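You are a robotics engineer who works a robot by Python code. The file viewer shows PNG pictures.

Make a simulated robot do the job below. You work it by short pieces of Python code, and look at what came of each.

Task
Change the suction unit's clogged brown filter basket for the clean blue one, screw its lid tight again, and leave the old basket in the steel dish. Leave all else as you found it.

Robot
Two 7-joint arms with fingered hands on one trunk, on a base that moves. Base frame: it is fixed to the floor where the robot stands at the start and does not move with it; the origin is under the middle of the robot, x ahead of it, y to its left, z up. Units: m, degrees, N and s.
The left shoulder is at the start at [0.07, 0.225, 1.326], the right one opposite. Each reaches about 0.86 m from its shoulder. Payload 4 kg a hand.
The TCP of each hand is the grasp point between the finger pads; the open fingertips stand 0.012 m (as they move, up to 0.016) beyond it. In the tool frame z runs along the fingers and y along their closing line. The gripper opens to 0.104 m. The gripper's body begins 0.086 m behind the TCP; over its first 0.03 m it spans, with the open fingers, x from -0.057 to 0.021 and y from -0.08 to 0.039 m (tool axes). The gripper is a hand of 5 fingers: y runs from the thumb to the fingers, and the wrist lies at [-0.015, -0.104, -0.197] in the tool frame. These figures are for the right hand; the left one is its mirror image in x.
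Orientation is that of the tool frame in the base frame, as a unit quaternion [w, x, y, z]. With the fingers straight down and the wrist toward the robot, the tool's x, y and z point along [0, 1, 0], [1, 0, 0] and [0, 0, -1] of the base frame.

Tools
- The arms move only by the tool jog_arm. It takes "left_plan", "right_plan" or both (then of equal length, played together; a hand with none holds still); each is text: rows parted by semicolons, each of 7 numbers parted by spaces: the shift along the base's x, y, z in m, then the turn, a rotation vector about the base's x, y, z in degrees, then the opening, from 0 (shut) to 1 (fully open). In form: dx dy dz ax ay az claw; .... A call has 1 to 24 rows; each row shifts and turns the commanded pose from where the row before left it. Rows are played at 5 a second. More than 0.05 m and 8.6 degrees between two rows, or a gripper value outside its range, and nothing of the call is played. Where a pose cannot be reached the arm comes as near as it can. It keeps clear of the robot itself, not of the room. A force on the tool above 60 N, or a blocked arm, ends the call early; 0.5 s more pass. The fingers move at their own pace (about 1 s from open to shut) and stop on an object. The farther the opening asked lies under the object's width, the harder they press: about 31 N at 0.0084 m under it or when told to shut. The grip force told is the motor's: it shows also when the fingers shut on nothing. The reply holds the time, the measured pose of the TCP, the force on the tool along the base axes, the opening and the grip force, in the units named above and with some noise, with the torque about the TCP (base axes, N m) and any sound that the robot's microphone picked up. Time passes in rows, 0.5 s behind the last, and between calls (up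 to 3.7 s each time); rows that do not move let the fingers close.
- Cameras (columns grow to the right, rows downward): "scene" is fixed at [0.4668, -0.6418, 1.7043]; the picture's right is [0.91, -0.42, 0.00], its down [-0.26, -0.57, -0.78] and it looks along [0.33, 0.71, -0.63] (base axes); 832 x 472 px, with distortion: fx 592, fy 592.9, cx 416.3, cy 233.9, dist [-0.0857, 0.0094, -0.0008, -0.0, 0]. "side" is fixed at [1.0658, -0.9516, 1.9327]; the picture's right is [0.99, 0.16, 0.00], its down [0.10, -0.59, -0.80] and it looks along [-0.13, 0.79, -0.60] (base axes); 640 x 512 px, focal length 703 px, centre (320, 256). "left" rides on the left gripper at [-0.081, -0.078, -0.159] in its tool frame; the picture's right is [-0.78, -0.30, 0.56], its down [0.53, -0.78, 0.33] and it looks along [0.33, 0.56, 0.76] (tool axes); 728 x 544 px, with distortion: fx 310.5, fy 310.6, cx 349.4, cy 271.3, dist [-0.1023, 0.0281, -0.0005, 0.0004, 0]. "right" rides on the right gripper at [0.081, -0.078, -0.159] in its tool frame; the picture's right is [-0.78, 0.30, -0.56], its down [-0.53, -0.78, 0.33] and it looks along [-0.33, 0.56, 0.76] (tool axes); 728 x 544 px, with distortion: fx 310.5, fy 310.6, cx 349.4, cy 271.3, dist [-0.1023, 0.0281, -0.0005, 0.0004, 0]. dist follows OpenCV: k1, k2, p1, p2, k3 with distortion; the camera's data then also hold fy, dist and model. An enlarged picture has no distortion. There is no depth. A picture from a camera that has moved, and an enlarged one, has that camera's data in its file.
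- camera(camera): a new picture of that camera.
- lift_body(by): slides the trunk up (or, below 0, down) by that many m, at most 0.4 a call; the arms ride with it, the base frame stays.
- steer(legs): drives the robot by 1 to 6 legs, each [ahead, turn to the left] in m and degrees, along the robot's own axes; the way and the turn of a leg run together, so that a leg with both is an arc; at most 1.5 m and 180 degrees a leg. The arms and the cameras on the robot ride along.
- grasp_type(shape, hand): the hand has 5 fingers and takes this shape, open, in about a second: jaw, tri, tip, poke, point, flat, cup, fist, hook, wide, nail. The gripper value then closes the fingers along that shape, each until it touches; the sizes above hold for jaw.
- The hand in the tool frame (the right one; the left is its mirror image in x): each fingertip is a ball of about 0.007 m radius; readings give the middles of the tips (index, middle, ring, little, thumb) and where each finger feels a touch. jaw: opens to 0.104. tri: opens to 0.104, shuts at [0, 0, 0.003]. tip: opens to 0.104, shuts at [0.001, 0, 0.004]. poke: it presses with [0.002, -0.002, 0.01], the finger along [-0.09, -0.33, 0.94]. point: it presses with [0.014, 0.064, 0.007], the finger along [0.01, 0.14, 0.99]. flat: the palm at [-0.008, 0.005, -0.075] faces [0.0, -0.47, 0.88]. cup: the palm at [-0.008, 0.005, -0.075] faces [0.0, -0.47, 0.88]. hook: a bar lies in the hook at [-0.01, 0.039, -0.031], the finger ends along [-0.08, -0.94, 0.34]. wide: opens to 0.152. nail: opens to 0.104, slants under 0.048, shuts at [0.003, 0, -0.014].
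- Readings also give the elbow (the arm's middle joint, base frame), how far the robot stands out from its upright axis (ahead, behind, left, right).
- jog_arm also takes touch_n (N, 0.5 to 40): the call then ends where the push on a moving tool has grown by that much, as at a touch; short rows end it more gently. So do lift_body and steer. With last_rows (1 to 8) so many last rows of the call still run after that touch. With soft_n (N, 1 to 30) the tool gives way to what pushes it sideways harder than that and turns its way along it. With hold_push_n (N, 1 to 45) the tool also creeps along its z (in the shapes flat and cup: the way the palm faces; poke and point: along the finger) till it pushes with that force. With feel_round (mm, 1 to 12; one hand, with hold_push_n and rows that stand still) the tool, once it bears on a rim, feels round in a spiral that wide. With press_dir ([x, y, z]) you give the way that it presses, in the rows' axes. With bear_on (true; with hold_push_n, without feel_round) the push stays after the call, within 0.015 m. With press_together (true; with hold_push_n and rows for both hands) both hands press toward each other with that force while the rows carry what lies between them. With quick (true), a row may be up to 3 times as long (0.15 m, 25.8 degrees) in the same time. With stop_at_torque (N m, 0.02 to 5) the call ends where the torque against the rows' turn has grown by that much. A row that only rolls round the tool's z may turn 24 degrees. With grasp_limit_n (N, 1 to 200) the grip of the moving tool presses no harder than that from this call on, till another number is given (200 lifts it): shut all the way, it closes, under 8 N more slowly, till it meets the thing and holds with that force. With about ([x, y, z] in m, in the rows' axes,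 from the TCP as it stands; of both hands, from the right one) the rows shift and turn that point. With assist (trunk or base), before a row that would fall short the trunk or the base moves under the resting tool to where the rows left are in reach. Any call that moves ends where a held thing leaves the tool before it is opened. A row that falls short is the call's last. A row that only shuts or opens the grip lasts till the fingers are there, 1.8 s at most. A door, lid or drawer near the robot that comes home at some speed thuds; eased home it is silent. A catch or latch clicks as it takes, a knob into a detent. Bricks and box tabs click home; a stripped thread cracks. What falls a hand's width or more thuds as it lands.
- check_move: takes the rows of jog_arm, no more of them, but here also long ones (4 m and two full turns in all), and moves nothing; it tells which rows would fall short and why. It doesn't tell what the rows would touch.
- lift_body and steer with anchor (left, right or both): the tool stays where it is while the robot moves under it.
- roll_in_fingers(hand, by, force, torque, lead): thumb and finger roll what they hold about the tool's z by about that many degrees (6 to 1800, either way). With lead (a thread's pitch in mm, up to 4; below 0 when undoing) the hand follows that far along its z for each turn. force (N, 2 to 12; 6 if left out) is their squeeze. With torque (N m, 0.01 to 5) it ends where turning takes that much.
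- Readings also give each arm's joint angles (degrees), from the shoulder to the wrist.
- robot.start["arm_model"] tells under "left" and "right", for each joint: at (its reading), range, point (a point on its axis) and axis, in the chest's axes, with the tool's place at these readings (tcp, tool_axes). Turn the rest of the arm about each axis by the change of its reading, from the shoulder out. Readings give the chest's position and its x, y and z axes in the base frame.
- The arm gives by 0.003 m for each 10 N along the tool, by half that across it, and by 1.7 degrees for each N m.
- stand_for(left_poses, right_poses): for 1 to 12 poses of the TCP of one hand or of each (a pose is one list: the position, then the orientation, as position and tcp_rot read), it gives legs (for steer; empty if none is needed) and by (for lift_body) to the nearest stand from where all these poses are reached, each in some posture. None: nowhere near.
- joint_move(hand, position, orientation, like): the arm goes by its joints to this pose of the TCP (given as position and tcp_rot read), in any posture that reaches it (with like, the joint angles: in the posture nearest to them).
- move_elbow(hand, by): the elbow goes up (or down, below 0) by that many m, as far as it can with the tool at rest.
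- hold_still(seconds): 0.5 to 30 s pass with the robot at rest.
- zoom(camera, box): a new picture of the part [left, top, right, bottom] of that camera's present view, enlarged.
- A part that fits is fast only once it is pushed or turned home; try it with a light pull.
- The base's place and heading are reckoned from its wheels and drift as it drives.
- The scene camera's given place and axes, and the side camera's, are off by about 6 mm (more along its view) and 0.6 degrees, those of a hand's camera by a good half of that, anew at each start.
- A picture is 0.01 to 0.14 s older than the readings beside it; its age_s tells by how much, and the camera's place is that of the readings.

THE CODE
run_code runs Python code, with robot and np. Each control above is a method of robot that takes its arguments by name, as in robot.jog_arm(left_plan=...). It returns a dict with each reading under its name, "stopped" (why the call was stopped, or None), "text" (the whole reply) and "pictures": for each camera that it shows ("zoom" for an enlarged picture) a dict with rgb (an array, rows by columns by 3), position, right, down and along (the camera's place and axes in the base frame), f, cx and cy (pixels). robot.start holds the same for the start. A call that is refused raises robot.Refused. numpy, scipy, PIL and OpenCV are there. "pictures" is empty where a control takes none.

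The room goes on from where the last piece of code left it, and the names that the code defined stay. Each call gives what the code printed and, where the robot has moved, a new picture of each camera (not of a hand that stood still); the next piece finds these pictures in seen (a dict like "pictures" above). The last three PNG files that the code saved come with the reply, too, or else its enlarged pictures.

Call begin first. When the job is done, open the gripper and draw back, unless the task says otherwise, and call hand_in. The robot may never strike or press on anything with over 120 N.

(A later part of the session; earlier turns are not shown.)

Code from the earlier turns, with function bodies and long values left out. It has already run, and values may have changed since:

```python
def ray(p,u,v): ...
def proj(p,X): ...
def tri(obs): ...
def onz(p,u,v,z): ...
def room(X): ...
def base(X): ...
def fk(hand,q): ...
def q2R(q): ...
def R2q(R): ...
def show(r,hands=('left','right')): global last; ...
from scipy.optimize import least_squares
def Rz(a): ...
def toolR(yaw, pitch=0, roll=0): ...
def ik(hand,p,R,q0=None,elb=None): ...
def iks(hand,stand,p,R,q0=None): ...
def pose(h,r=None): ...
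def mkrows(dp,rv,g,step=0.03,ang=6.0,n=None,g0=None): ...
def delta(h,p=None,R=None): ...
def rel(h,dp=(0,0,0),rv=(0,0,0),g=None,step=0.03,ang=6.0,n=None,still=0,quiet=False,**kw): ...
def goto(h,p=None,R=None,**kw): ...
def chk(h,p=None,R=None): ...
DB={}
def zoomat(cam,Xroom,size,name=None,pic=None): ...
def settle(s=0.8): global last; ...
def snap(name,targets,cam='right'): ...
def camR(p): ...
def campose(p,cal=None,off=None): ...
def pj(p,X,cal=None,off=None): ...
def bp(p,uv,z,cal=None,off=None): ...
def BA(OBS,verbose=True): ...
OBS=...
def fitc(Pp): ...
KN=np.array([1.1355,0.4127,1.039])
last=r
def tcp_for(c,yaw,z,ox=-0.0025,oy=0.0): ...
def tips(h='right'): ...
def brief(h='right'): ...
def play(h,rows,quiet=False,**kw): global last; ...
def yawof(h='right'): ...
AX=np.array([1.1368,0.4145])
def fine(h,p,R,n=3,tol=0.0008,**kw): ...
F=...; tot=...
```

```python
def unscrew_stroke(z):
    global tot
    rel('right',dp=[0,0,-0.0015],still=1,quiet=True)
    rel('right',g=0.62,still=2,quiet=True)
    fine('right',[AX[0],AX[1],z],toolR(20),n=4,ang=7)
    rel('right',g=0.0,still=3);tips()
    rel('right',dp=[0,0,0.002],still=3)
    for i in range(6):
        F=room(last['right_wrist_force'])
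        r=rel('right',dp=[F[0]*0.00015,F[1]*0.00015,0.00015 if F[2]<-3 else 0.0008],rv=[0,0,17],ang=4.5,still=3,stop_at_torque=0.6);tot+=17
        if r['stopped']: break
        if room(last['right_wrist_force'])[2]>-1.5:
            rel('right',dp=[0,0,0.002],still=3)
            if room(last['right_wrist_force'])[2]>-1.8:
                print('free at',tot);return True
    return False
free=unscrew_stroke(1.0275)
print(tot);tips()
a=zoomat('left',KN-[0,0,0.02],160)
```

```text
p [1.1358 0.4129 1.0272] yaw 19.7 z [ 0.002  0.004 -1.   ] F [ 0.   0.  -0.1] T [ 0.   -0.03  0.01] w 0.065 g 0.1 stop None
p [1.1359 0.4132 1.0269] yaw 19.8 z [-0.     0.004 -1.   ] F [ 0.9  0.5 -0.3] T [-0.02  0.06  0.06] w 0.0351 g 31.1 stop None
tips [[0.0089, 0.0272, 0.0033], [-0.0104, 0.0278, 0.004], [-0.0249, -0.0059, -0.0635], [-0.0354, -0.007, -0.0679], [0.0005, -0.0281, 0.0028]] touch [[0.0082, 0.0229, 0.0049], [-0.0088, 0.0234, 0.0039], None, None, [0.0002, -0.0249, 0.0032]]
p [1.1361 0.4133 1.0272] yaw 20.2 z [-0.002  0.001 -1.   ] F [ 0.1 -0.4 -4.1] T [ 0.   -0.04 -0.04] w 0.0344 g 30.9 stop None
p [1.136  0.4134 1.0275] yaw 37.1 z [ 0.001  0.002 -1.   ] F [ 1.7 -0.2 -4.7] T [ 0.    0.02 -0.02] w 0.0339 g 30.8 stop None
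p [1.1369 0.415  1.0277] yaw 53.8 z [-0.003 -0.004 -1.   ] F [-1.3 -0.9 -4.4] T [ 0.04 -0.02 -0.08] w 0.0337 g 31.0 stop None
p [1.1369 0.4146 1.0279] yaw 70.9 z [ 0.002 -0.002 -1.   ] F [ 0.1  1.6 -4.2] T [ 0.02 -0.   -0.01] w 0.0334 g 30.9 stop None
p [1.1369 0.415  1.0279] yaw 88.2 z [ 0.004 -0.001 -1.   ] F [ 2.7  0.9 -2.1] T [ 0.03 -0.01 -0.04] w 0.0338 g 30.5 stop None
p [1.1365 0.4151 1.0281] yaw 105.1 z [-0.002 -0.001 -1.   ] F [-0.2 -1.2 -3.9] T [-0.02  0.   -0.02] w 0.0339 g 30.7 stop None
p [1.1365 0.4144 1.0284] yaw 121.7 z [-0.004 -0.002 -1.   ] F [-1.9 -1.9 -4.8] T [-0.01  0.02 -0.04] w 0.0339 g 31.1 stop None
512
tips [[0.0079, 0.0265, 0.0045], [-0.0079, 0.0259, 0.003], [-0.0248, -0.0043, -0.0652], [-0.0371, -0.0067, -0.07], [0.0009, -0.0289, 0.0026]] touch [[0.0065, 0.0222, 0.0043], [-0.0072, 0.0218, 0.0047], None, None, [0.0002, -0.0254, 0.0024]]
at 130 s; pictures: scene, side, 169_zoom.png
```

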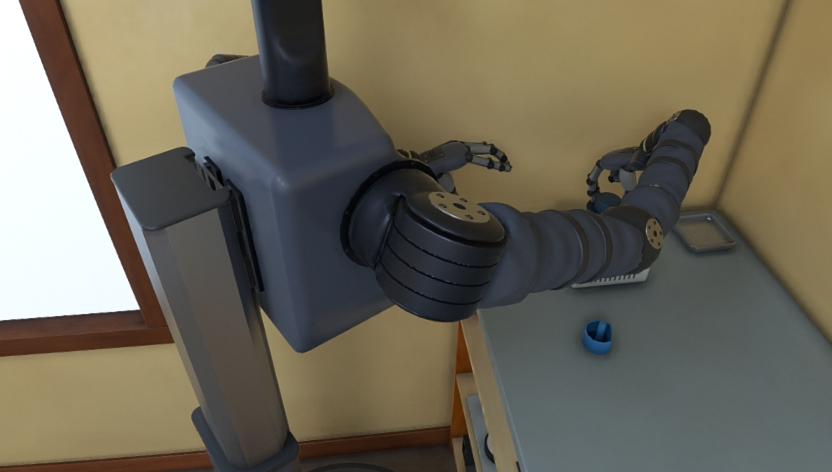

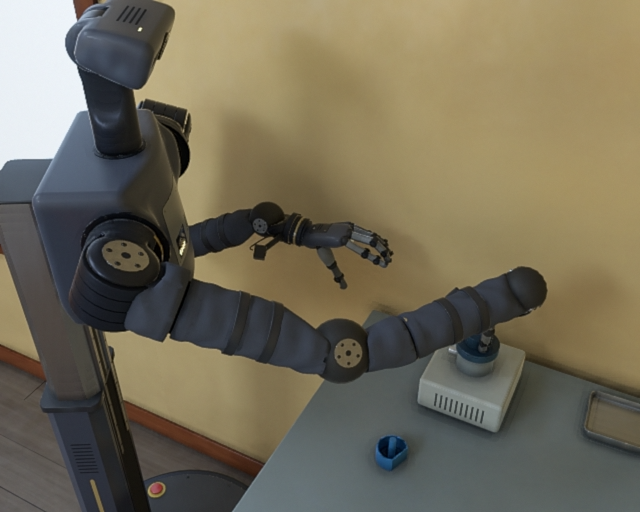

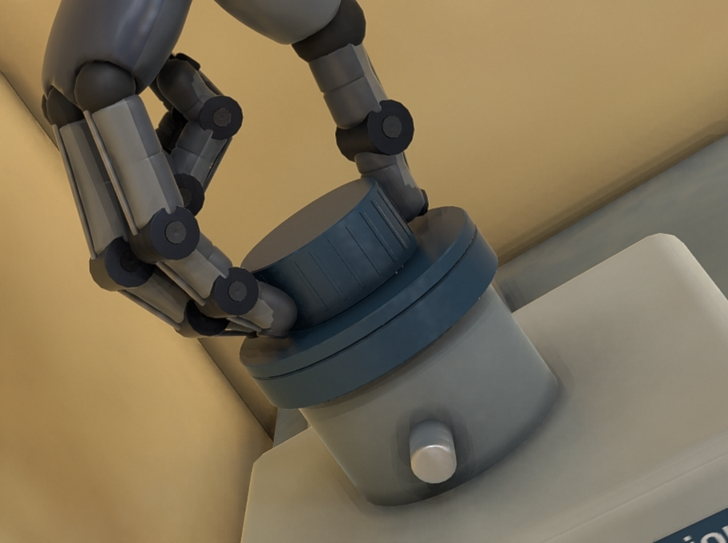

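```python
free=unscrew_stroke(1.0285)
print(tot,free);tips()
a=zoomat('left',KN-[0,0,0.02],160)
```

```text
p [1.1365 0.4139 1.0285] yaw 19.8 z [-0.004 -0.    -1.   ] F [ 0.2 -0.2  0.8] T [-0.01  0.03 -0.02] w 0.0648 g 0.0 stop None
p [1.1365 0.4141 1.0282] yaw 20.0 z [-0.006  0.001 -1.   ] F [ 1.5  0.3 -0.9] T [-0.03 -0.02  0.  ] w 0.0354 g 31.0 stop None
tips [[0.0085, 0.0268, 0.0034], [-0.0096, 0.0267, 0.005], [-0.0236, -0.0075, -0.0626], [-0.0353, -0.0068, -0.0678], [-0.0001, -0.028, 0.0035]] touch [[0.0081, 0.0231, 0.004], [-0.0073, 0.0229, 0.0034], None, None, [0.0001, -0.0237, 0.0026]]
p [1.1367 0.4142 1.0285] yaw 20.0 z [-0.006  0.001 -1.   ] F [-0.1 -0.3 -3.9] T [-0.03  0.01  0.  ] w 0.0353 g 31.3 stop None
p [1.1369 0.4141 1.0288] yaw 36.8 z [-0.006 -0.005 -1.   ] F [ 0.  -0.9 -4.9] T [-0.    0.04 -0.03] w 0.0346 g 31.4 stop None
p [1.1369 0.414  1.0288] yaw 53.5 z [-0.003 -0.006 -1.   ] F [-0.5 -0.5 -1.9] T [-0.03  0.01 -0.01] w 0.0346 g 31.0 stop None
p [1.1377 0.4145 1.0299] yaw 70.4 z [-0.004 -0.004 -1.   ] F [-2.1 -1.8 -4.7] T [ 0.   -0.03 -0.02] w 0.0344 g 31.2 stop None
p [1.1371 0.4145 1.0301] yaw 87.5 z [-0.001 -0.004 -1.   ] F [-0.3 -1.6 -4. ] T [-0.05  0.   -0.04] w 0.0339 g 31.1 stop None
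p [1.1377 0.4142 1.0304] yaw 104.8 z [ 0.001 -0.002 -1.   ] F [ 1.3 -0.9 -5. ] T [ 0.    0.   -0.04] w 0.0333 g 30.5 stop None
p [1.1361 0.4145 1.0297] yaw 121.3 z [-0.002 -0.001 -1.   ] F [ 2.   0.5 -3.6] T [ 0.02 -0.03 -0.03] w 0.0332 g 31.0 stop None
614 False
tips [[0.0091, 0.0261, 0.004], [-0.0096, 0.0267, 0.005], [-0.0252, -0.004, -0.0654], [-0.0371, -0.0047, -0.0702], [0.0008, -0.0278, 0.0027]] touch [[0.0075, 0.0235, 0.0039], [-0.0066, 0.0224, 0.0038], None, None, [0.0003, -0.0241, 0.0029]]
at 148 s; pictures: scene, side, 183_zoom.png
```

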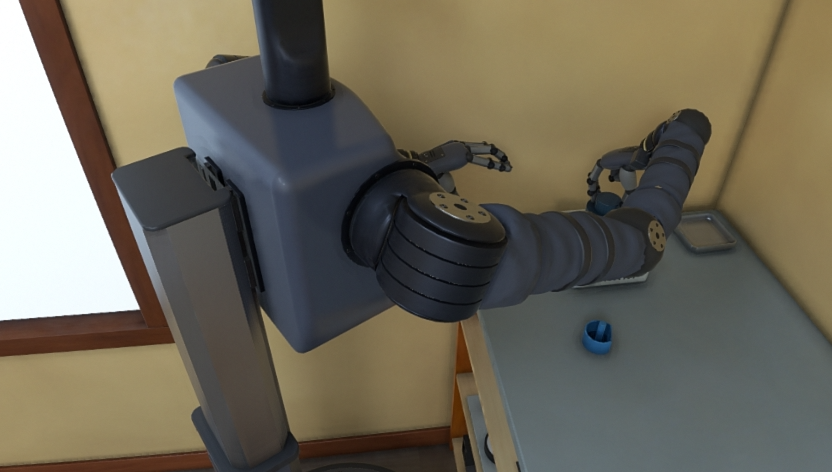

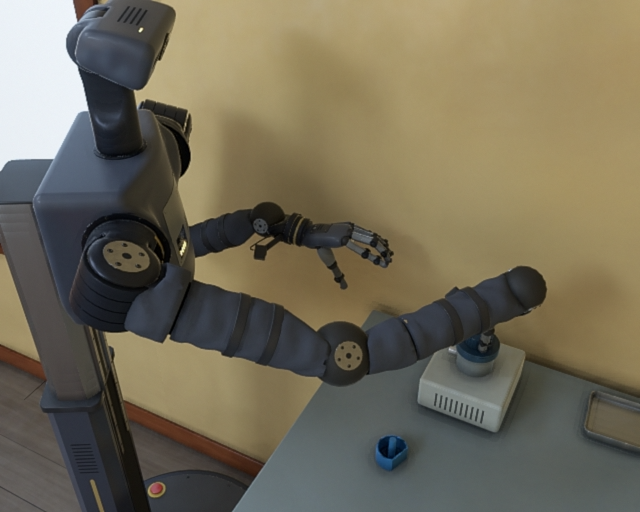

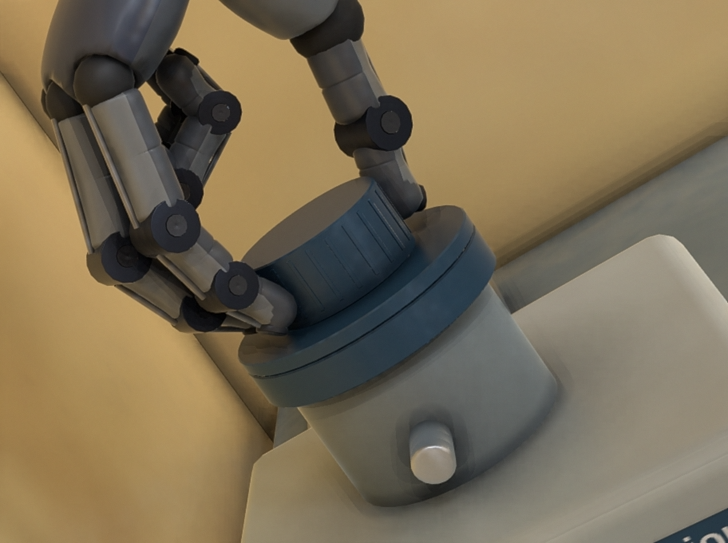

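```python
free=unscrew_stroke(1.0295)
print(tot,free);tips()
a=zoomat('left',KN-[0,0,0.02],160)
```

```text
p [1.1372 0.4144 1.0297] yaw 20.0 z [-0.004  0.006 -1.   ] F [ 0.1  0.7 -0.2] T [-0.04 -0.03 -0.02] w 0.0637 g 0.1 stop None
p [1.1371 0.4144 1.0296] yaw 20.0 z [-0.006  0.005 -1.   ] F [0.3 0.1 0.2] T [-0.01  0.03  0.03] w 0.035 g 31.5 stop None
tips [[0.0102, 0.0263, 0.0038], [-0.0094, 0.0262, 0.0042], [-0.0242, -0.0088, -0.0628], [-0.0365, -0.0081, -0.0676], [-0.0003, -0.0287, 0.0028]] touch [[0.0081, 0.0227, 0.0038], [-0.0076, 0.0211, 0.0036], None, None, [-0.0001, -0.0245, 0.0029]]
p [1.1372 0.4145 1.0298] yaw 20.0 z [-0.006  0.005 -1.   ] F [-0.2 -1.  -3.6] T [0.   0.02 0.01] w 0.0343 g 30.9 stop None
p [1.1374 0.4143 1.0301] yaw 36.5 z [-0.006  0.002 -1.   ] F [ 0.8 -0.2 -3.5] T [-0.03 -0.01  0.  ] w 0.0342 g 30.8 stop None
p [1.1369 0.4147 1.0302] yaw 53.7 z [-0.005  0.007 -1.   ] F [-1.2  2.1 -2.3] T [-0.03  0.03 -0.05] w 0.0339 g 30.9 stop None
p [1.136  0.4146 1.0303] yaw 71.1 z [-0.006  0.004 -1.   ] F [-2.8 -0.4 -5.1] T [-0.03 -0.02 -0.02] w 0.0338 g 31.2 stop None
p [1.136  0.4145 1.0304] yaw 88.0 z [-0.008 -0.001 -1.   ] F [-1.8 -2.1 -3.6] T [-0.05  0.02 -0.05] w 0.0336 g 30.8 stop None
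p [1.1357 0.4144 1.0305] yaw 104.8 z [-0.004  0.001 -1.   ] F [ 0.6 -1.1 -3. ] T [-0.04 -0.01 -0.04] w 0.0339 g 30.7 stop None
p [1.1357 0.4142 1.0308] yaw 122.0 z [-0.005  0.002 -1.   ] F [-2.1 -2.1 -5.2] T [-0.04 -0.03 -0.04] w 0.0339 g 30.6 stop None
716 False
tips [[0.009, 0.0262, 0.0039], [-0.0091, 0.0256, 0.0045], [-0.0248, -0.0049, -0.0648], [-0.0378, -0.0055, -0.0703], [-0.0006, -0.0279, 0.0031]] touch [[0.007, 0.0219, 0.0044], [-0.0078, 0.0228, 0.0038], None, None, [-0.0018, -0.0235, 0.003]]
at 168 s; pictures: scene, side, 199_zoom.png
```

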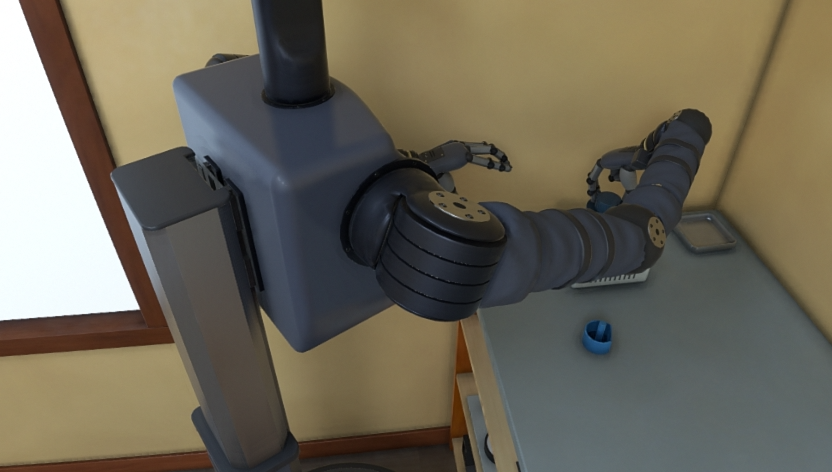

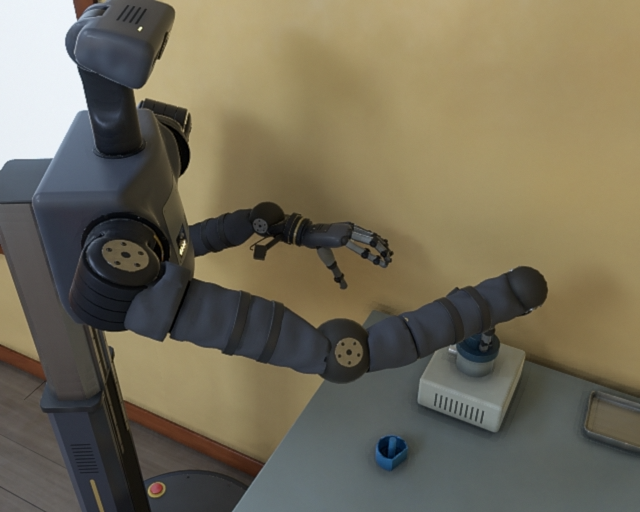

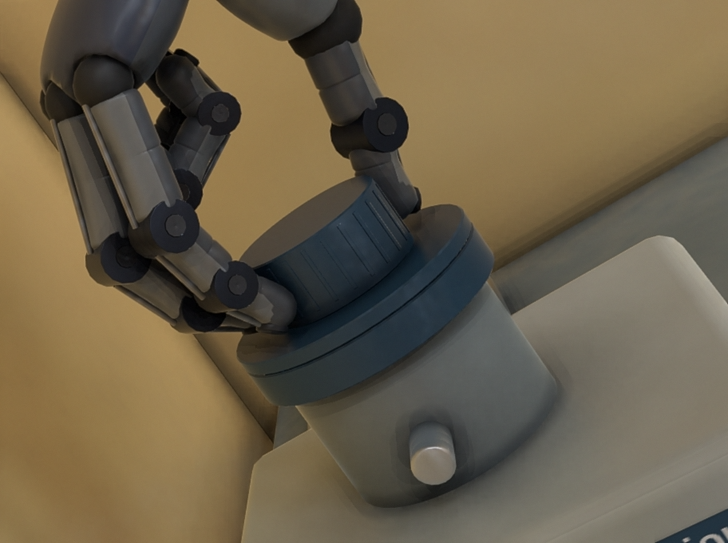

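```python
free=unscrew_stroke(1.030)
print(tot,free);tips()
a=zoomat('left',KN-[0,0,0.02],160)
```

```text
p [1.1377 0.4145 1.0308] yaw 19.7 z [ 0.004 -0.002 -1.   ] F [-0.3 -0.4  0.4] T [-0.07  0.03  0.02] w 0.0658 g 0.0 stop None
p [1.1378 0.4146 1.0305] yaw 19.5 z [ 0.002 -0.001 -1.   ] F [ 0.1 -0.6  0.2] T [ 0.03  0.05 -0.02] w 0.0352 g 21.5 stop None
tips [[0.0097, 0.0261, 0.0036], [-0.0093, 0.0264, 0.0043], [-0.025, -0.006, -0.062], [-0.0356, -0.0081, -0.0681], [-0.0005, -0.0308, 0.0034]] touch [[0.0083, 0.0212, 0.004], [-0.0067, 0.0213, 0.0045], None, None, [0.0002, -0.025, 0.0026]]
p [1.1382 0.4146 1.031 ] yaw 19.5 z [ 0.003 -0.004 -1.   ] F [ 0.7  0.1 -4. ] T [ 0.01 -0.02 -0.04] w 0.0333 g 30.8 stop None
p [1.1373 0.415  1.0307] yaw 37.1 z [ 0.001 -0.002 -1.   ] F [ 0.3  0.1 -0.8] T [-0.03 -0.03 -0.04] w 0.0348 g 21.5 stop None
p [1.137  0.4138 1.0331] yaw 36.8 z [ 0.003 -0.003 -1.   ] F [ 1.1  0.3 -1.4] T [ 0.03 -0.04 -0.01] w 0.0349 g 21.7 stop None
free at 733
733 True
tips [[0.0089, 0.0261, 0.0044], [-0.0089, 0.0253, 0.0033], [-0.0251, -0.0045, -0.066], [-0.0371, -0.0061, -0.0705], [-0.0005, -0.0297, 0.0028]] touch [[0.007, 0.0205, 0.0043], [-0.0083, 0.0195, 0.0029], None, None, [-0.001, -0.0253, 0.0041]]
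at 182 s; pictures: scene, right, side, 212_zoom.png
```

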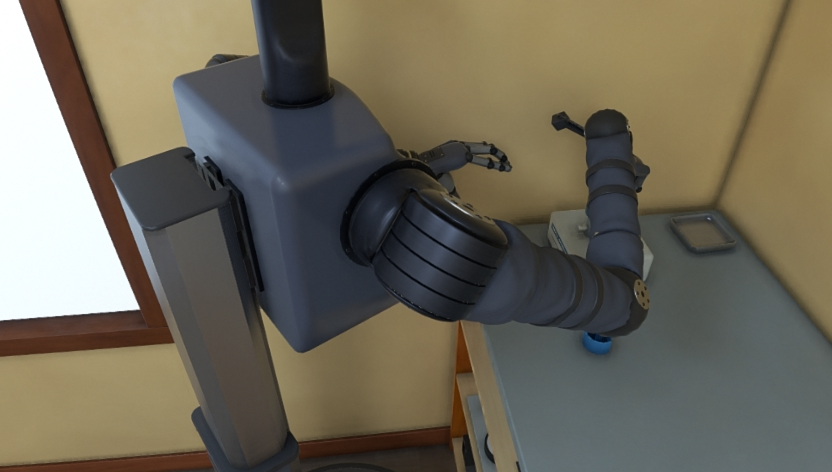

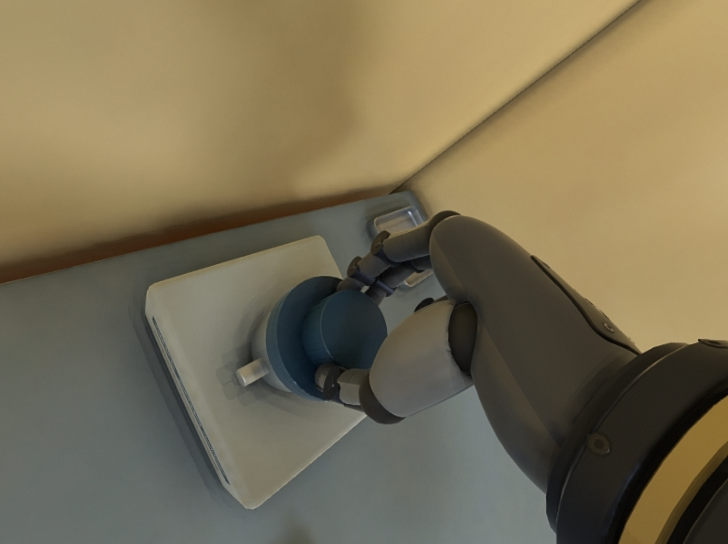

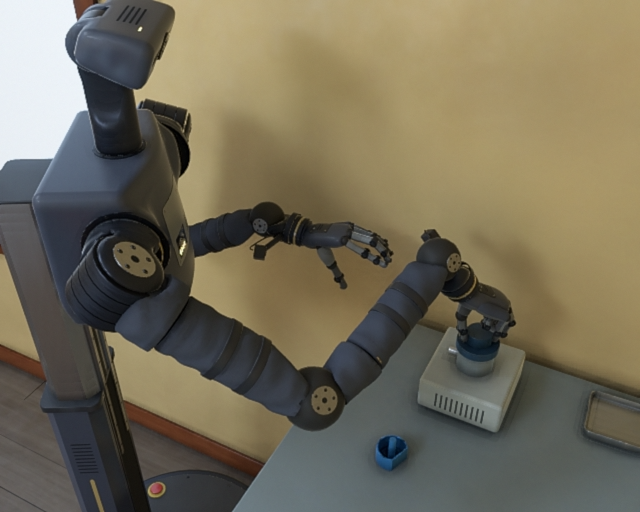

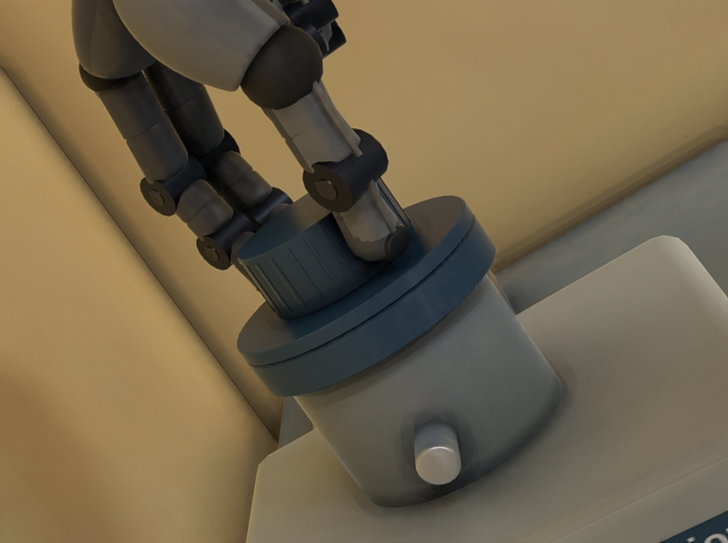

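```python
FREEPOSE=pose('right')
r=rel('right',dp=[0,0,0.015],step=0.003,still=2)
if abs(room(r['right_wrist_force'])[2])<3:
    r=rel('right',dp=[0,0,0.04],step=0.01,still=2)
    a=zoomat('left',KN-[0,0,0.0],200)
    goto('right',[1.20,0.20,1.08],toolR(37),step=0.025)
    goto('right',[1.20,0.20,0.96],toolR(37),step=0.02,still=2)
    show(last,('right',));tips()
    c=zoomat('side',KN-[0,0,0.05],160)
```

```text
p [1.1367 0.4145 1.0485] yaw 36.9 z [ 0.003 -0.003 -1.   ] F [-0.6 -0.8 -0.4] T [-0.01  0.01 -0.02] w 0.035 g 21.5 stop None
p [1.1377 0.4128 1.0909] yaw 36.9 z [ 0.003 -0.003 -1.   ] F [ 0.9  0.3 -0.2] T [0.01 0.01 0.01] w 0.035 g 21.6 stop None
p [1.2006 0.1997 1.0777] yaw 37.1 z [-0.004  0.001 -1.   ] F [-0.3  0.1 -1.1] T [-0.04 -0.01  0.  ] w 0.0348 g 22.2 stop None
p [1.2004 0.2018 0.9606] yaw 36.9 z [ 0.005  0.009 -1.   ] F [ 0.3 -1.3 -0.4] T [-0.    0.03  0.02] w 0.0348 g 21.8 stop None
t 189.0 stopped None base [0.5591, -0.0602, 11.4] out [0.663, 0.27, 0.354, 0.501] chest z 1.3238
right room [1.2004 0.2018 0.9606] y [0.799 0.601 0.009] z [ 0.005  0.009 -1.   ] F [ 0.3 -1.3 -0.4] T [-0.    0.03  0.02] w 0.0348 g 21.8
   q [31.2, 38.3, -32.6, 94.9, 33.7, -67.2, 23.5] elbow [ 0.956  -0.1277  1.1061]
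tips [[0.0087, 0.0253, 0.0039], [-0.0094, 0.0252, 0.0051], [-0.0251, -0.0045, -0.066], [-0.0371, -0.0061, -0.0705], [-0.0005, -0.0297, 0.0028]] touch [[0.0062, 0.0225, 0.0036], [-0.0076, 0.0224, 0.0043], None, None, [0.0004, -0.0256, 0.0032]]
at 189 s; pictures: scene, right, side, 217_zoom.png, 221_zoom.png
```

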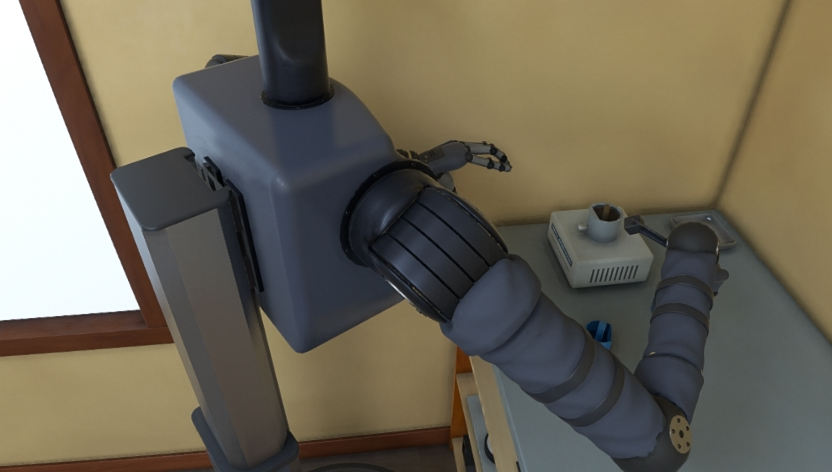

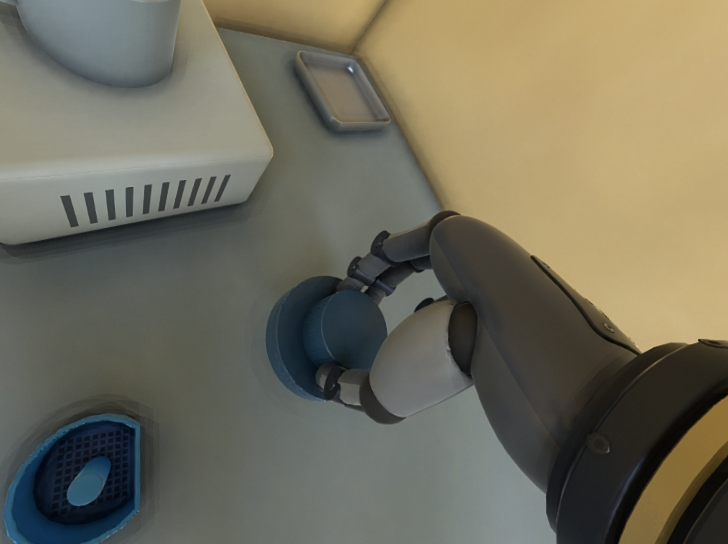

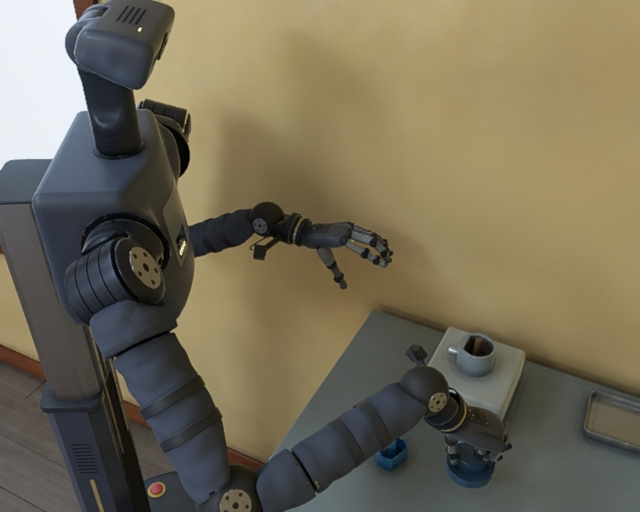

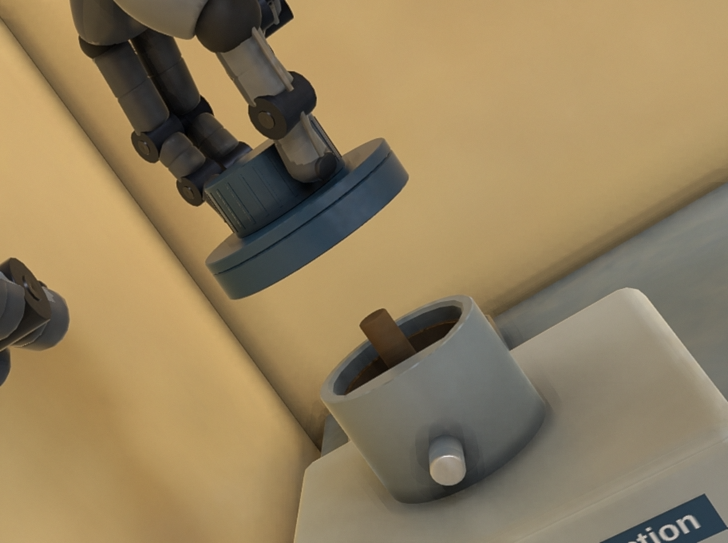

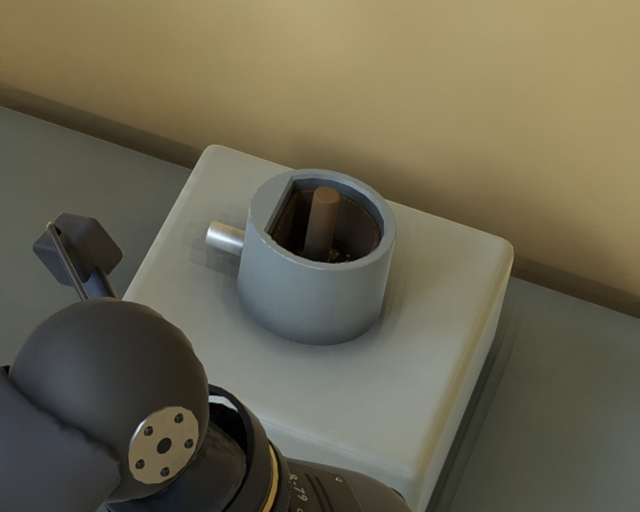

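```python
fine('right',[1.20,0.20,0.935],toolR(37))
r=rel('right',dp=[0,0,-0.04],step=0.002,touch_n=3)
show(last,('right',));tips()
```

```text
p [1.1999 0.1986 0.9355] yaw 37.1 z [-0.006 -0.    -1.   ] F [-0.6  0.4  0.1] T [-0.01 -0.01 -0.01] w 0.0348 g 22.1 stop None
  >> ["stopped in row 14 (right hand): the force on the tool changed by as much as was asked; the commanded pose now lies on the row's line, as far along as the tool got"]
p [1.1991 0.1995 0.9125] yaw 37.1 z [-0.004  0.001 -1.   ] F [-0.7 -0.4  0.8] T [ 0.02 -0.08 -0.01] w 0.0348 g 21.8 stop stopped in row 14 (right hand): the force on the tool changed by as much as was asked; the commanded pose now lies on the row's line, as far along as the tool got
t 194.4 stopped stopped in row 14 (right hand): the force on the tool changed by as much as was asked; the commanded pose now lies on the row's line, as far along as the tool got base [0.5591, -0.0602, 11.4] out [0.662, 0.27, 0.354, 0.492] chest z 1.3238
right room [1.1991 0.1995 0.9125] y [ 0.798  0.603 -0.002] z [-0.004  0.001 -1.   ] F [-0.7 -0.4  0.8] T [ 0.02 -0.08 -0.01] w 0.0348 g 21.8
   q [28.4, 36.4, -33.8, 89.4, 31.5, -60.9, 22.3] elbow [ 0.9413 -0.127   1.0919]
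tips [[0.0087, 0.0253, 0.0039], [-0.0079, 0.0254, 0.0043], [-0.0251, -0.0045, -0.066], [-0.0371, -0.0061, -0.0705], [0.0012, -0.0301, 0.0033]] touch [[0.0079, 0.0212, 0.0045], [-0.0066, 0.0216, 0.0035], None, None, [0.0009, -0.0254, 0.0036]]
at 194 s; pictures: scene, right, side
```

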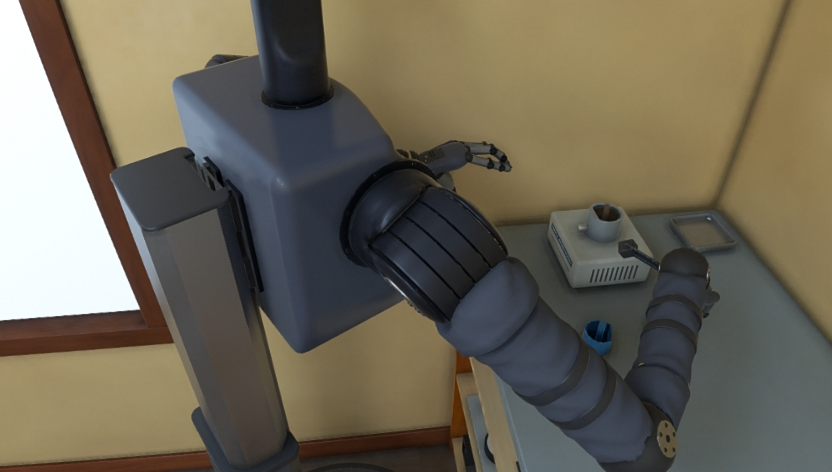

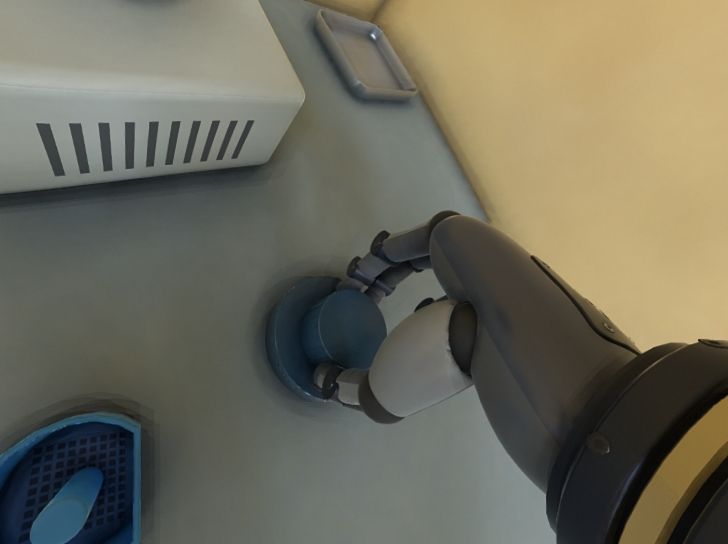

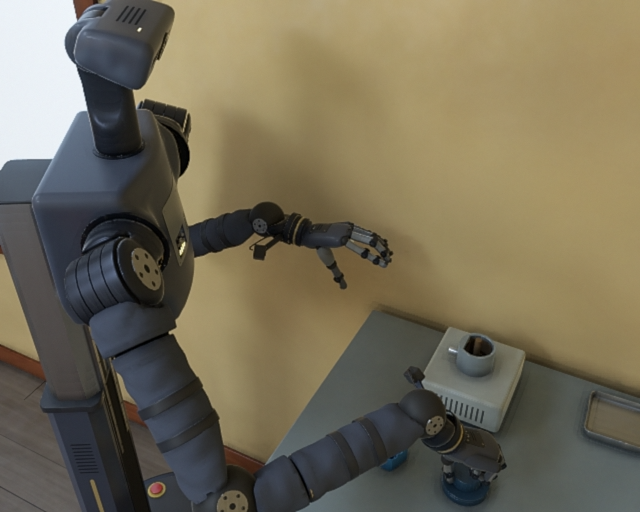

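```python
LIDPARK=pose('right')
rel('right',g=0.62,still=3);tips()
rel('right',dp=[0,0,0.05],step=0.01,quiet=True)
goto('right',[1.19,0.22,1.07],toolR(45),step=0.025,quiet=True)
last=robot.grasp_type(shape='tri',hand='right')
HZ=np.array([AX[0],AX[1],1.0])
goto('right',[1.19,0.35,1.07],toolR(50),step=0.025,g=0.5);snap('G',{'h':(HZ,200)})
goto('right',[AX[0],AX[1],1.06],toolR(100),step=0.025);snap('H',{'h':(HZ,200)})
goto('right',[AX[0],AX[1],1.06],toolR(30),step=0.025);snap('I',{'h':(HZ,200)})
```

```text
p [1.1989 0.1991 0.9119] yaw 37.1 z [-0.004  0.001 -1.   ] F [ 0.8 -0.2  0.1] T [ 0.01  0.01 -0.03] w 0.0647 g 0.1 stop None
tips [[0.0088, 0.0394, 0.0043], [-0.0081, 0.0392, 0.0044], [-0.0254, -0.0067, -0.0566], [-0.0365, -0.0093, -0.0616], [0.0, -0.0393, 0.0031]] touch None
p [1.1891 0.3496 1.0703] yaw 50.0 z [ 0.003 -0.005 -1.   ] F [ 0.6 -0.8 -0.8] T [-0.05  0.    0.01] w 0.0506 g 0.0 stop None
G cam in tool [ 0.0828 -0.079  -0.1587]
p [1.1381 0.415  1.0584] yaw 100.3 z [-0.003  0.005 -1.   ] F [-0.2  0.6 -0.2] T [ 0.   -0.01  0.02] w 0.052 g 0.0 stop None
H cam in tool [ 0.0823 -0.0769 -0.1606]
p [1.1362 0.4152 1.0617] yaw 30.0 z [ 0.001 -0.003 -1.   ] F [-0.7 -0.  -0.6] T [ 0.03  0.01 -0.05] w 0.052 g 0.0 stop None
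I cam in tool [ 0.0825 -0.0779 -0.1593]
at 209 s; pictures: scene, right, side, 235_zoom.png, 239_zoom.png, 243_zoom.png
```

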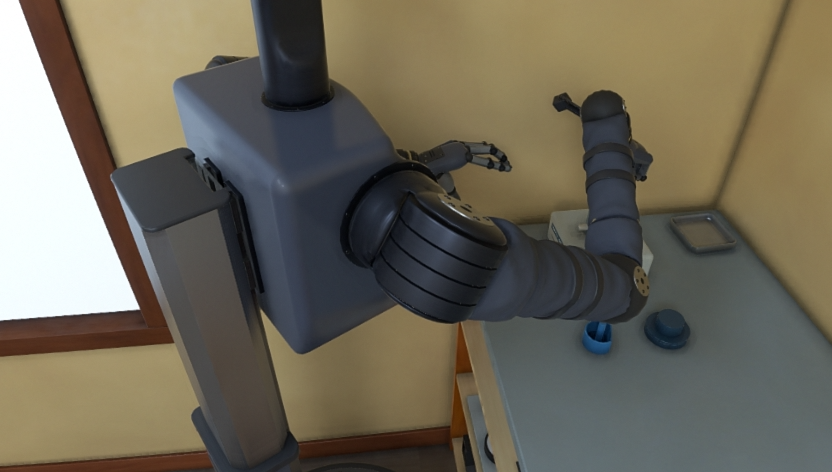

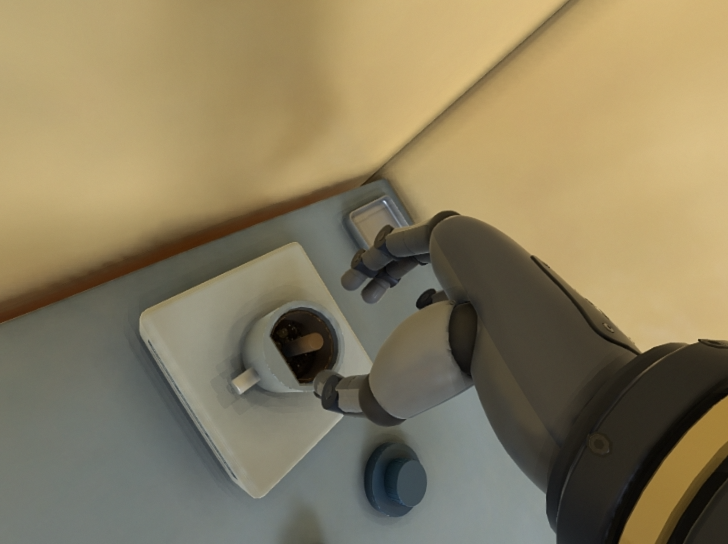

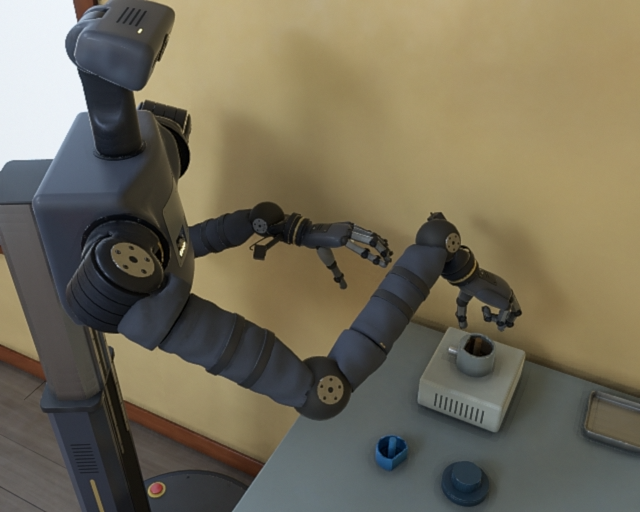

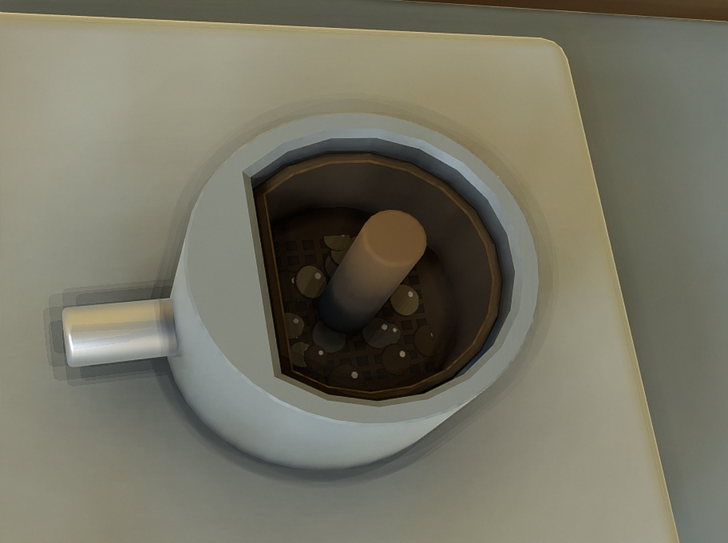

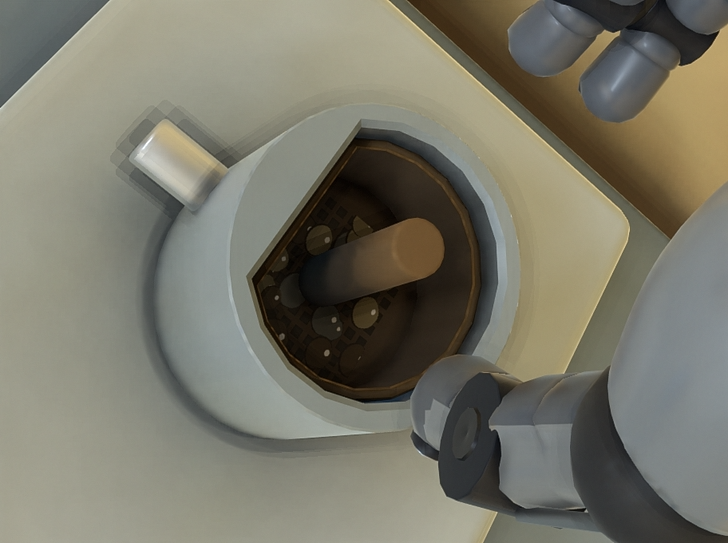

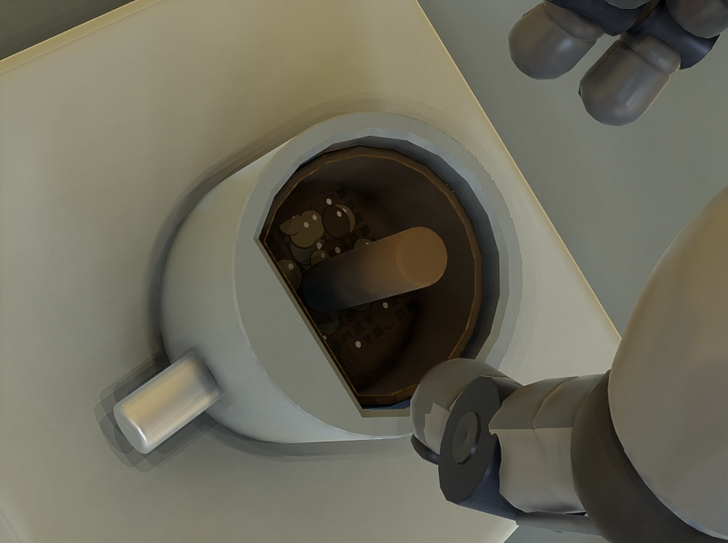

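```python
OBS2=OBS+[('ostem','hG',394,236),('ostem','hH',416,248),('ostem','hI',421,257),
('h1','hG',242,171),('h1','hH',361,119),('h1','hI',255,238),('h2','hG',276,377),('h2','hH',247,276),('h2','hI',362,417),
('noz','hG',70,337),('noz','hH',148,143),('noz','hI',131,428),('knob','lidF',348,266)]
CAL,PT,OFF=BA(OBS2)
d=PT['h1']-PT['h2'];print('flat',np.linalg.norm(d),np.degrees(np.arctan2(d[1],d[0])))
zh=(PT['h1'][2]+PT['h2'][2])/2
print('outer',fitc(bp(DB['hG'],[(350,113),(450,135),(520,210),(538,285),(505,370),(400,421),(290,400),(205,320),(187,240),(240,147)],zh,CAL,OFF['G'])))
print('inner',fitc(bp(DB['hG'],[(242,171),(276,377),(383,128),(442,151),(498,202),(524,268),(505,336),(436,395),(380,407)],zh,CAL,OFF['G'])))
# fingertip check in the tool frame
for k,uv,i in [('hI',(544,42),0),('hI',(614,90),1),('hH',(543,41),0),('hH',(614,86),1)]:
    L=DB[k]['last'];p,R=pose('right',L);X=p+R@np.array(L['right_fingertips'][i])
    print(k,uv,pj(DB[k],X),pj(DB[k],X,CAL))
```

```text
cal [ 0.0018 -0.0011  0.0018 -0.0019 -0.0029 -0.0028] sd [0.0014 0.0011 0.0016 0.0031 0.0031 0.003 ] cost 10.438714088759793
c1 [1.0872 0.2076 0.9137] raw [1.0867 0.2073 0.9107] sd [0.0009 0.0009 0.004 ]
c2 [1.0724 0.171  0.916 ] raw [1.0718 0.1703 0.9127] sd [0.001  0.001  0.0042]
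h1 [1.1139 0.4343 1.0124] raw [1.1127 0.4342 1.0104] sd [0.0008 0.0009 0.0027]
h2 [1.114  0.393  1.0116] raw [1.1127 0.3925 1.0094] sd [0.0007 0.0008 0.0027]
knob [1.1352 0.4135 1.0382] raw [1.1345 0.4134 1.0371] sd [0.0007 0.0007 0.0024]
noz [1.0851 0.414  0.9779] raw [1.0838 0.4135 0.9778] sd [0.0007 0.0008 0.0026]
ostem [1.1356 0.4136 1.0259] raw [1.1345 0.4133 1.024 ] sd [0.0008 0.0008 0.0026]
stem [1.0615 0.1963 0.9371] raw [1.0607 0.1959 0.934 ] sd [0.0009 0.0009 0.0038]
A [-0.0006  0.0003 -0.0004  0.0007  0.0011 -0.0005]
B [-0.0001 -0.0003 -0.0003 -0.0007 -0.0001  0.0007]
C [-0.0002 -0.0005 -0.     -0.0007  0.0002 -0.    ]
D [ 0.0001  0.0011  0.0002  0.0008 -0.0003  0.0004]
E [ 0.0001  0.0001  0.0002  0.     -0.0001  0.0001]
F [ 0.     -0.0008  0.0003 -0.0005 -0.0001 -0.0003]
G [ 0.0006  0.0003 -0.      0.0002 -0.0005 -0.0002]
H [-0.0002 -0.0003  0.     -0.0002  0.0001  0.0001]
I [ 0.0002  0.0001  0.      0.0001 -0.0001  0.0001]
[ 0.7  0.5 -0.9  0.1  0.2 -1.1  0.3 -0.4  0.1  0.  -0.1  0.2  0.1 -0.1
 -0.6 -0.2  0.7 -0.4 -0.5  0.4 -0.2 -0.1  0.1  0.3  0.1 -0.  -0.6 -0.1
 -0.3  0.1  0.  -0.3  0.4  0.9 -0.3  0.3 -0.1  0.8  0.5 -0.4 -0.1 -0.1
  0.3 -0.2 -0.1 -0.  -0.2  0.3 -0.3 -0.8 -0.6  0.6  0.3 -0.2  0.5  0.2
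  0.  -0.2 -0.  -0.2  0.5  0.3]
flat 0.04128339403362831 90.08443429074144
outer [1.1359 0.4138 0.0333 0.0004]
inner [1.1354 0.4136 0.03   0.0002]
hI (544, 42) [[535.7039  47.1539]] [[529.4092  51.3075]]
hI (614, 90) [[603.182   97.1046]] [[597.5293 101.7249]]
hH (543, 41) [[533.1818  49.5696]] [[526.8691  53.7541]]
hH (614, 86) [[600.6532  99.3551]] [[594.9783 104.0048]]
at 209 s; pictures: none, as the robot has not moved
```

```python
def BA(OBS,verbose=True,priors={}):
    names=sorted({o[0] for o in OBS});views=sorted({o[1][-1] for o in OBS})
    X0=[room(tri([(DB[o[1]],o[2],o[3]) for o in OBS if o[0]==n])[0]) for n in names]
    def un(x): return x[:6],x[6:6+3*len(names)].reshape(-1,3),x[6+3*len(names):].reshape(-1,6)
    def f(x):
        cal,X,off=un(x);res=[]
        for n,k,u,v in OBS:
            res+=list((pj(DB[k],X[names.index(n)],cal,off[views.index(k[-1])])[0]-[u,v])/(3 if n=='noz' else 2))
        for (n,i),(val,sd) in priors.items(): res.append((X[names.index(n)][i]-val)/sd)
        return np.r_[res,cal[:3]/[0.0025,0.0025,0.004],cal[3:]/0.004,(off[:,:3]/0.0008).ravel(),(off[:,3:]/0.0015).ravel()]
    s=least_squares(f,np.r_[np.zeros(6),np.ravel(X0),np.zeros(6*len(views))],x_scale=1e-3)
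    cal,X,off=un(s.x);sd=np.sqrt(np.diag(np.linalg.inv(s.jac.T@s.jac)))
    if verbose:
        print('cal',cal,'sd',sd[:6],'cost',s.cost)
        for i,n in enumerate(names): print(n,X[i],'sd',sd[6+3*i:9+3*i])
    return cal,dict(zip(names,X)),dict(zip(views,off))
PRI={('h1',2):(1.007,0.001),('h2',2):(1.007,0.001),('ostem',0):(1.1367,0.0007),('ostem',1):(0.4143,0.0007)}
CAL,PT,OFF=BA(OBS2,priors=PRI)
def bpf(p,uv,z,cal=None):
    out=[]
    c,R=campose(p,cal)
    for u,v in uv:
        o,d=ray(p,u,v);dc=camR(p).T@room(d);d=R@dc;out.append(c+d*(z-c[2])/d[2])
    return np.array(out)
print('dish',bpf(DB['fullA'],[(249,152),(297,143),(328,190),(285,209)],0.897,CAL))
print('counter corner/back edge/left edge',bpf(DB['fullA'],[(298,130),(360,222),(500,458),(200,146),(3,178)],0.882,CAL))
```

```text
cal [ 0.     -0.0002  0.0053 -0.003  -0.0041 -0.0025] sd [0.001  0.001  0.0015 0.0031 0.0032 0.003 ] cost 10.796359753272915
c1 [1.0873 0.2077 0.9099] sd [0.0009 0.0009 0.0035]
c2 [1.0725 0.1711 0.9123] sd [0.0009 0.001  0.0037]
h1 [1.1146 0.4348 1.0074] sd [0.0006 0.0007 0.0008]
h2 [1.1145 0.3933 1.0069] sd [0.0006 0.0006 0.0008]
knob [1.1356 0.4137 1.0341] sd [0.0007 0.0006 0.0016]
noz [1.0854 0.4143 0.9734] sd [0.0006 0.0006 0.0015]
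ostem [1.1363 0.4141 1.021 ] sd [0.0005 0.0005 0.0012]
stem [1.0616 0.1964 0.9334] sd [0.0009 0.0009 0.0033]
dish [[1.3558 0.5128 0.897 ]
 [1.4572 0.5127 0.897 ]
 [1.4618 0.4106 0.897 ]
 [1.3588 0.4038 0.897 ]]
counter corner/back edge/left edge [[ 1.4923  0.5487  0.882 ]
 [ 1.5052  0.3358  0.882 ]
 [ 1.5023 -0.2191  0.882 ]
 [ 1.2937  0.5481  0.882 ]
 [ 1.0654  0.5515  0.882 ]]
at 209 s; pictures: none, as the robot has not moved
```

```python
HC=np.array([1.1365,0.4142])
fine('right',[HC[0],HC[1],1.04],toolR(75),g=0.25,ang=6)
tips()
fine('right',[HC[0],HC[1],1.030],toolR(75))
r=rel('right',dp=[0,0,-0.0115],step=0.002,touch_n=2.5);tips()
a=zoomat('left',KN-[0,0,0.03],140);b=zoomat('right',HZ,200)
```

```text
p [1.1372 0.4139 1.0374] yaw 74.9 z [-0.     0.002 -1.   ] F [ 0.2  0.2 -0.3] T [-0.01 -0.   -0.02] w 0.0238 g 0.1 stop None
tips [[0.0078, 0.0198, 0.0032], [-0.0087, 0.0196, 0.0041], [-0.0249, -0.0067, -0.055], [-0.0359, -0.0078, -0.0627], [-0.0005, -0.0211, 0.0023]] touch None
p [1.1367 0.4137 1.0302] yaw 74.9 z [-0.     0.004 -1.   ] F [-0.2  0.6  0. ] T [0.02 0.03 0.01] w 0.0238 g 0.0 stop None
p [1.1383 0.4145 1.0185] yaw 74.9 z [-0.002  0.002 -1.   ] F [-0.4 -0.6 -0.5] T [ 0.03 -0.01  0.  ] w 0.0238 g 0.0 stop None
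tips [[0.0078, 0.0198, 0.0032], [-0.0087, 0.0196, 0.0041], [-0.0249, -0.0067, -0.055], [-0.0359, -0.0078, -0.0627], [-0.0005, -0.0211, 0.0023]] touch None
at 216 s; pictures: scene, right, side, 253_zoom.png, 255_zoom.png
```

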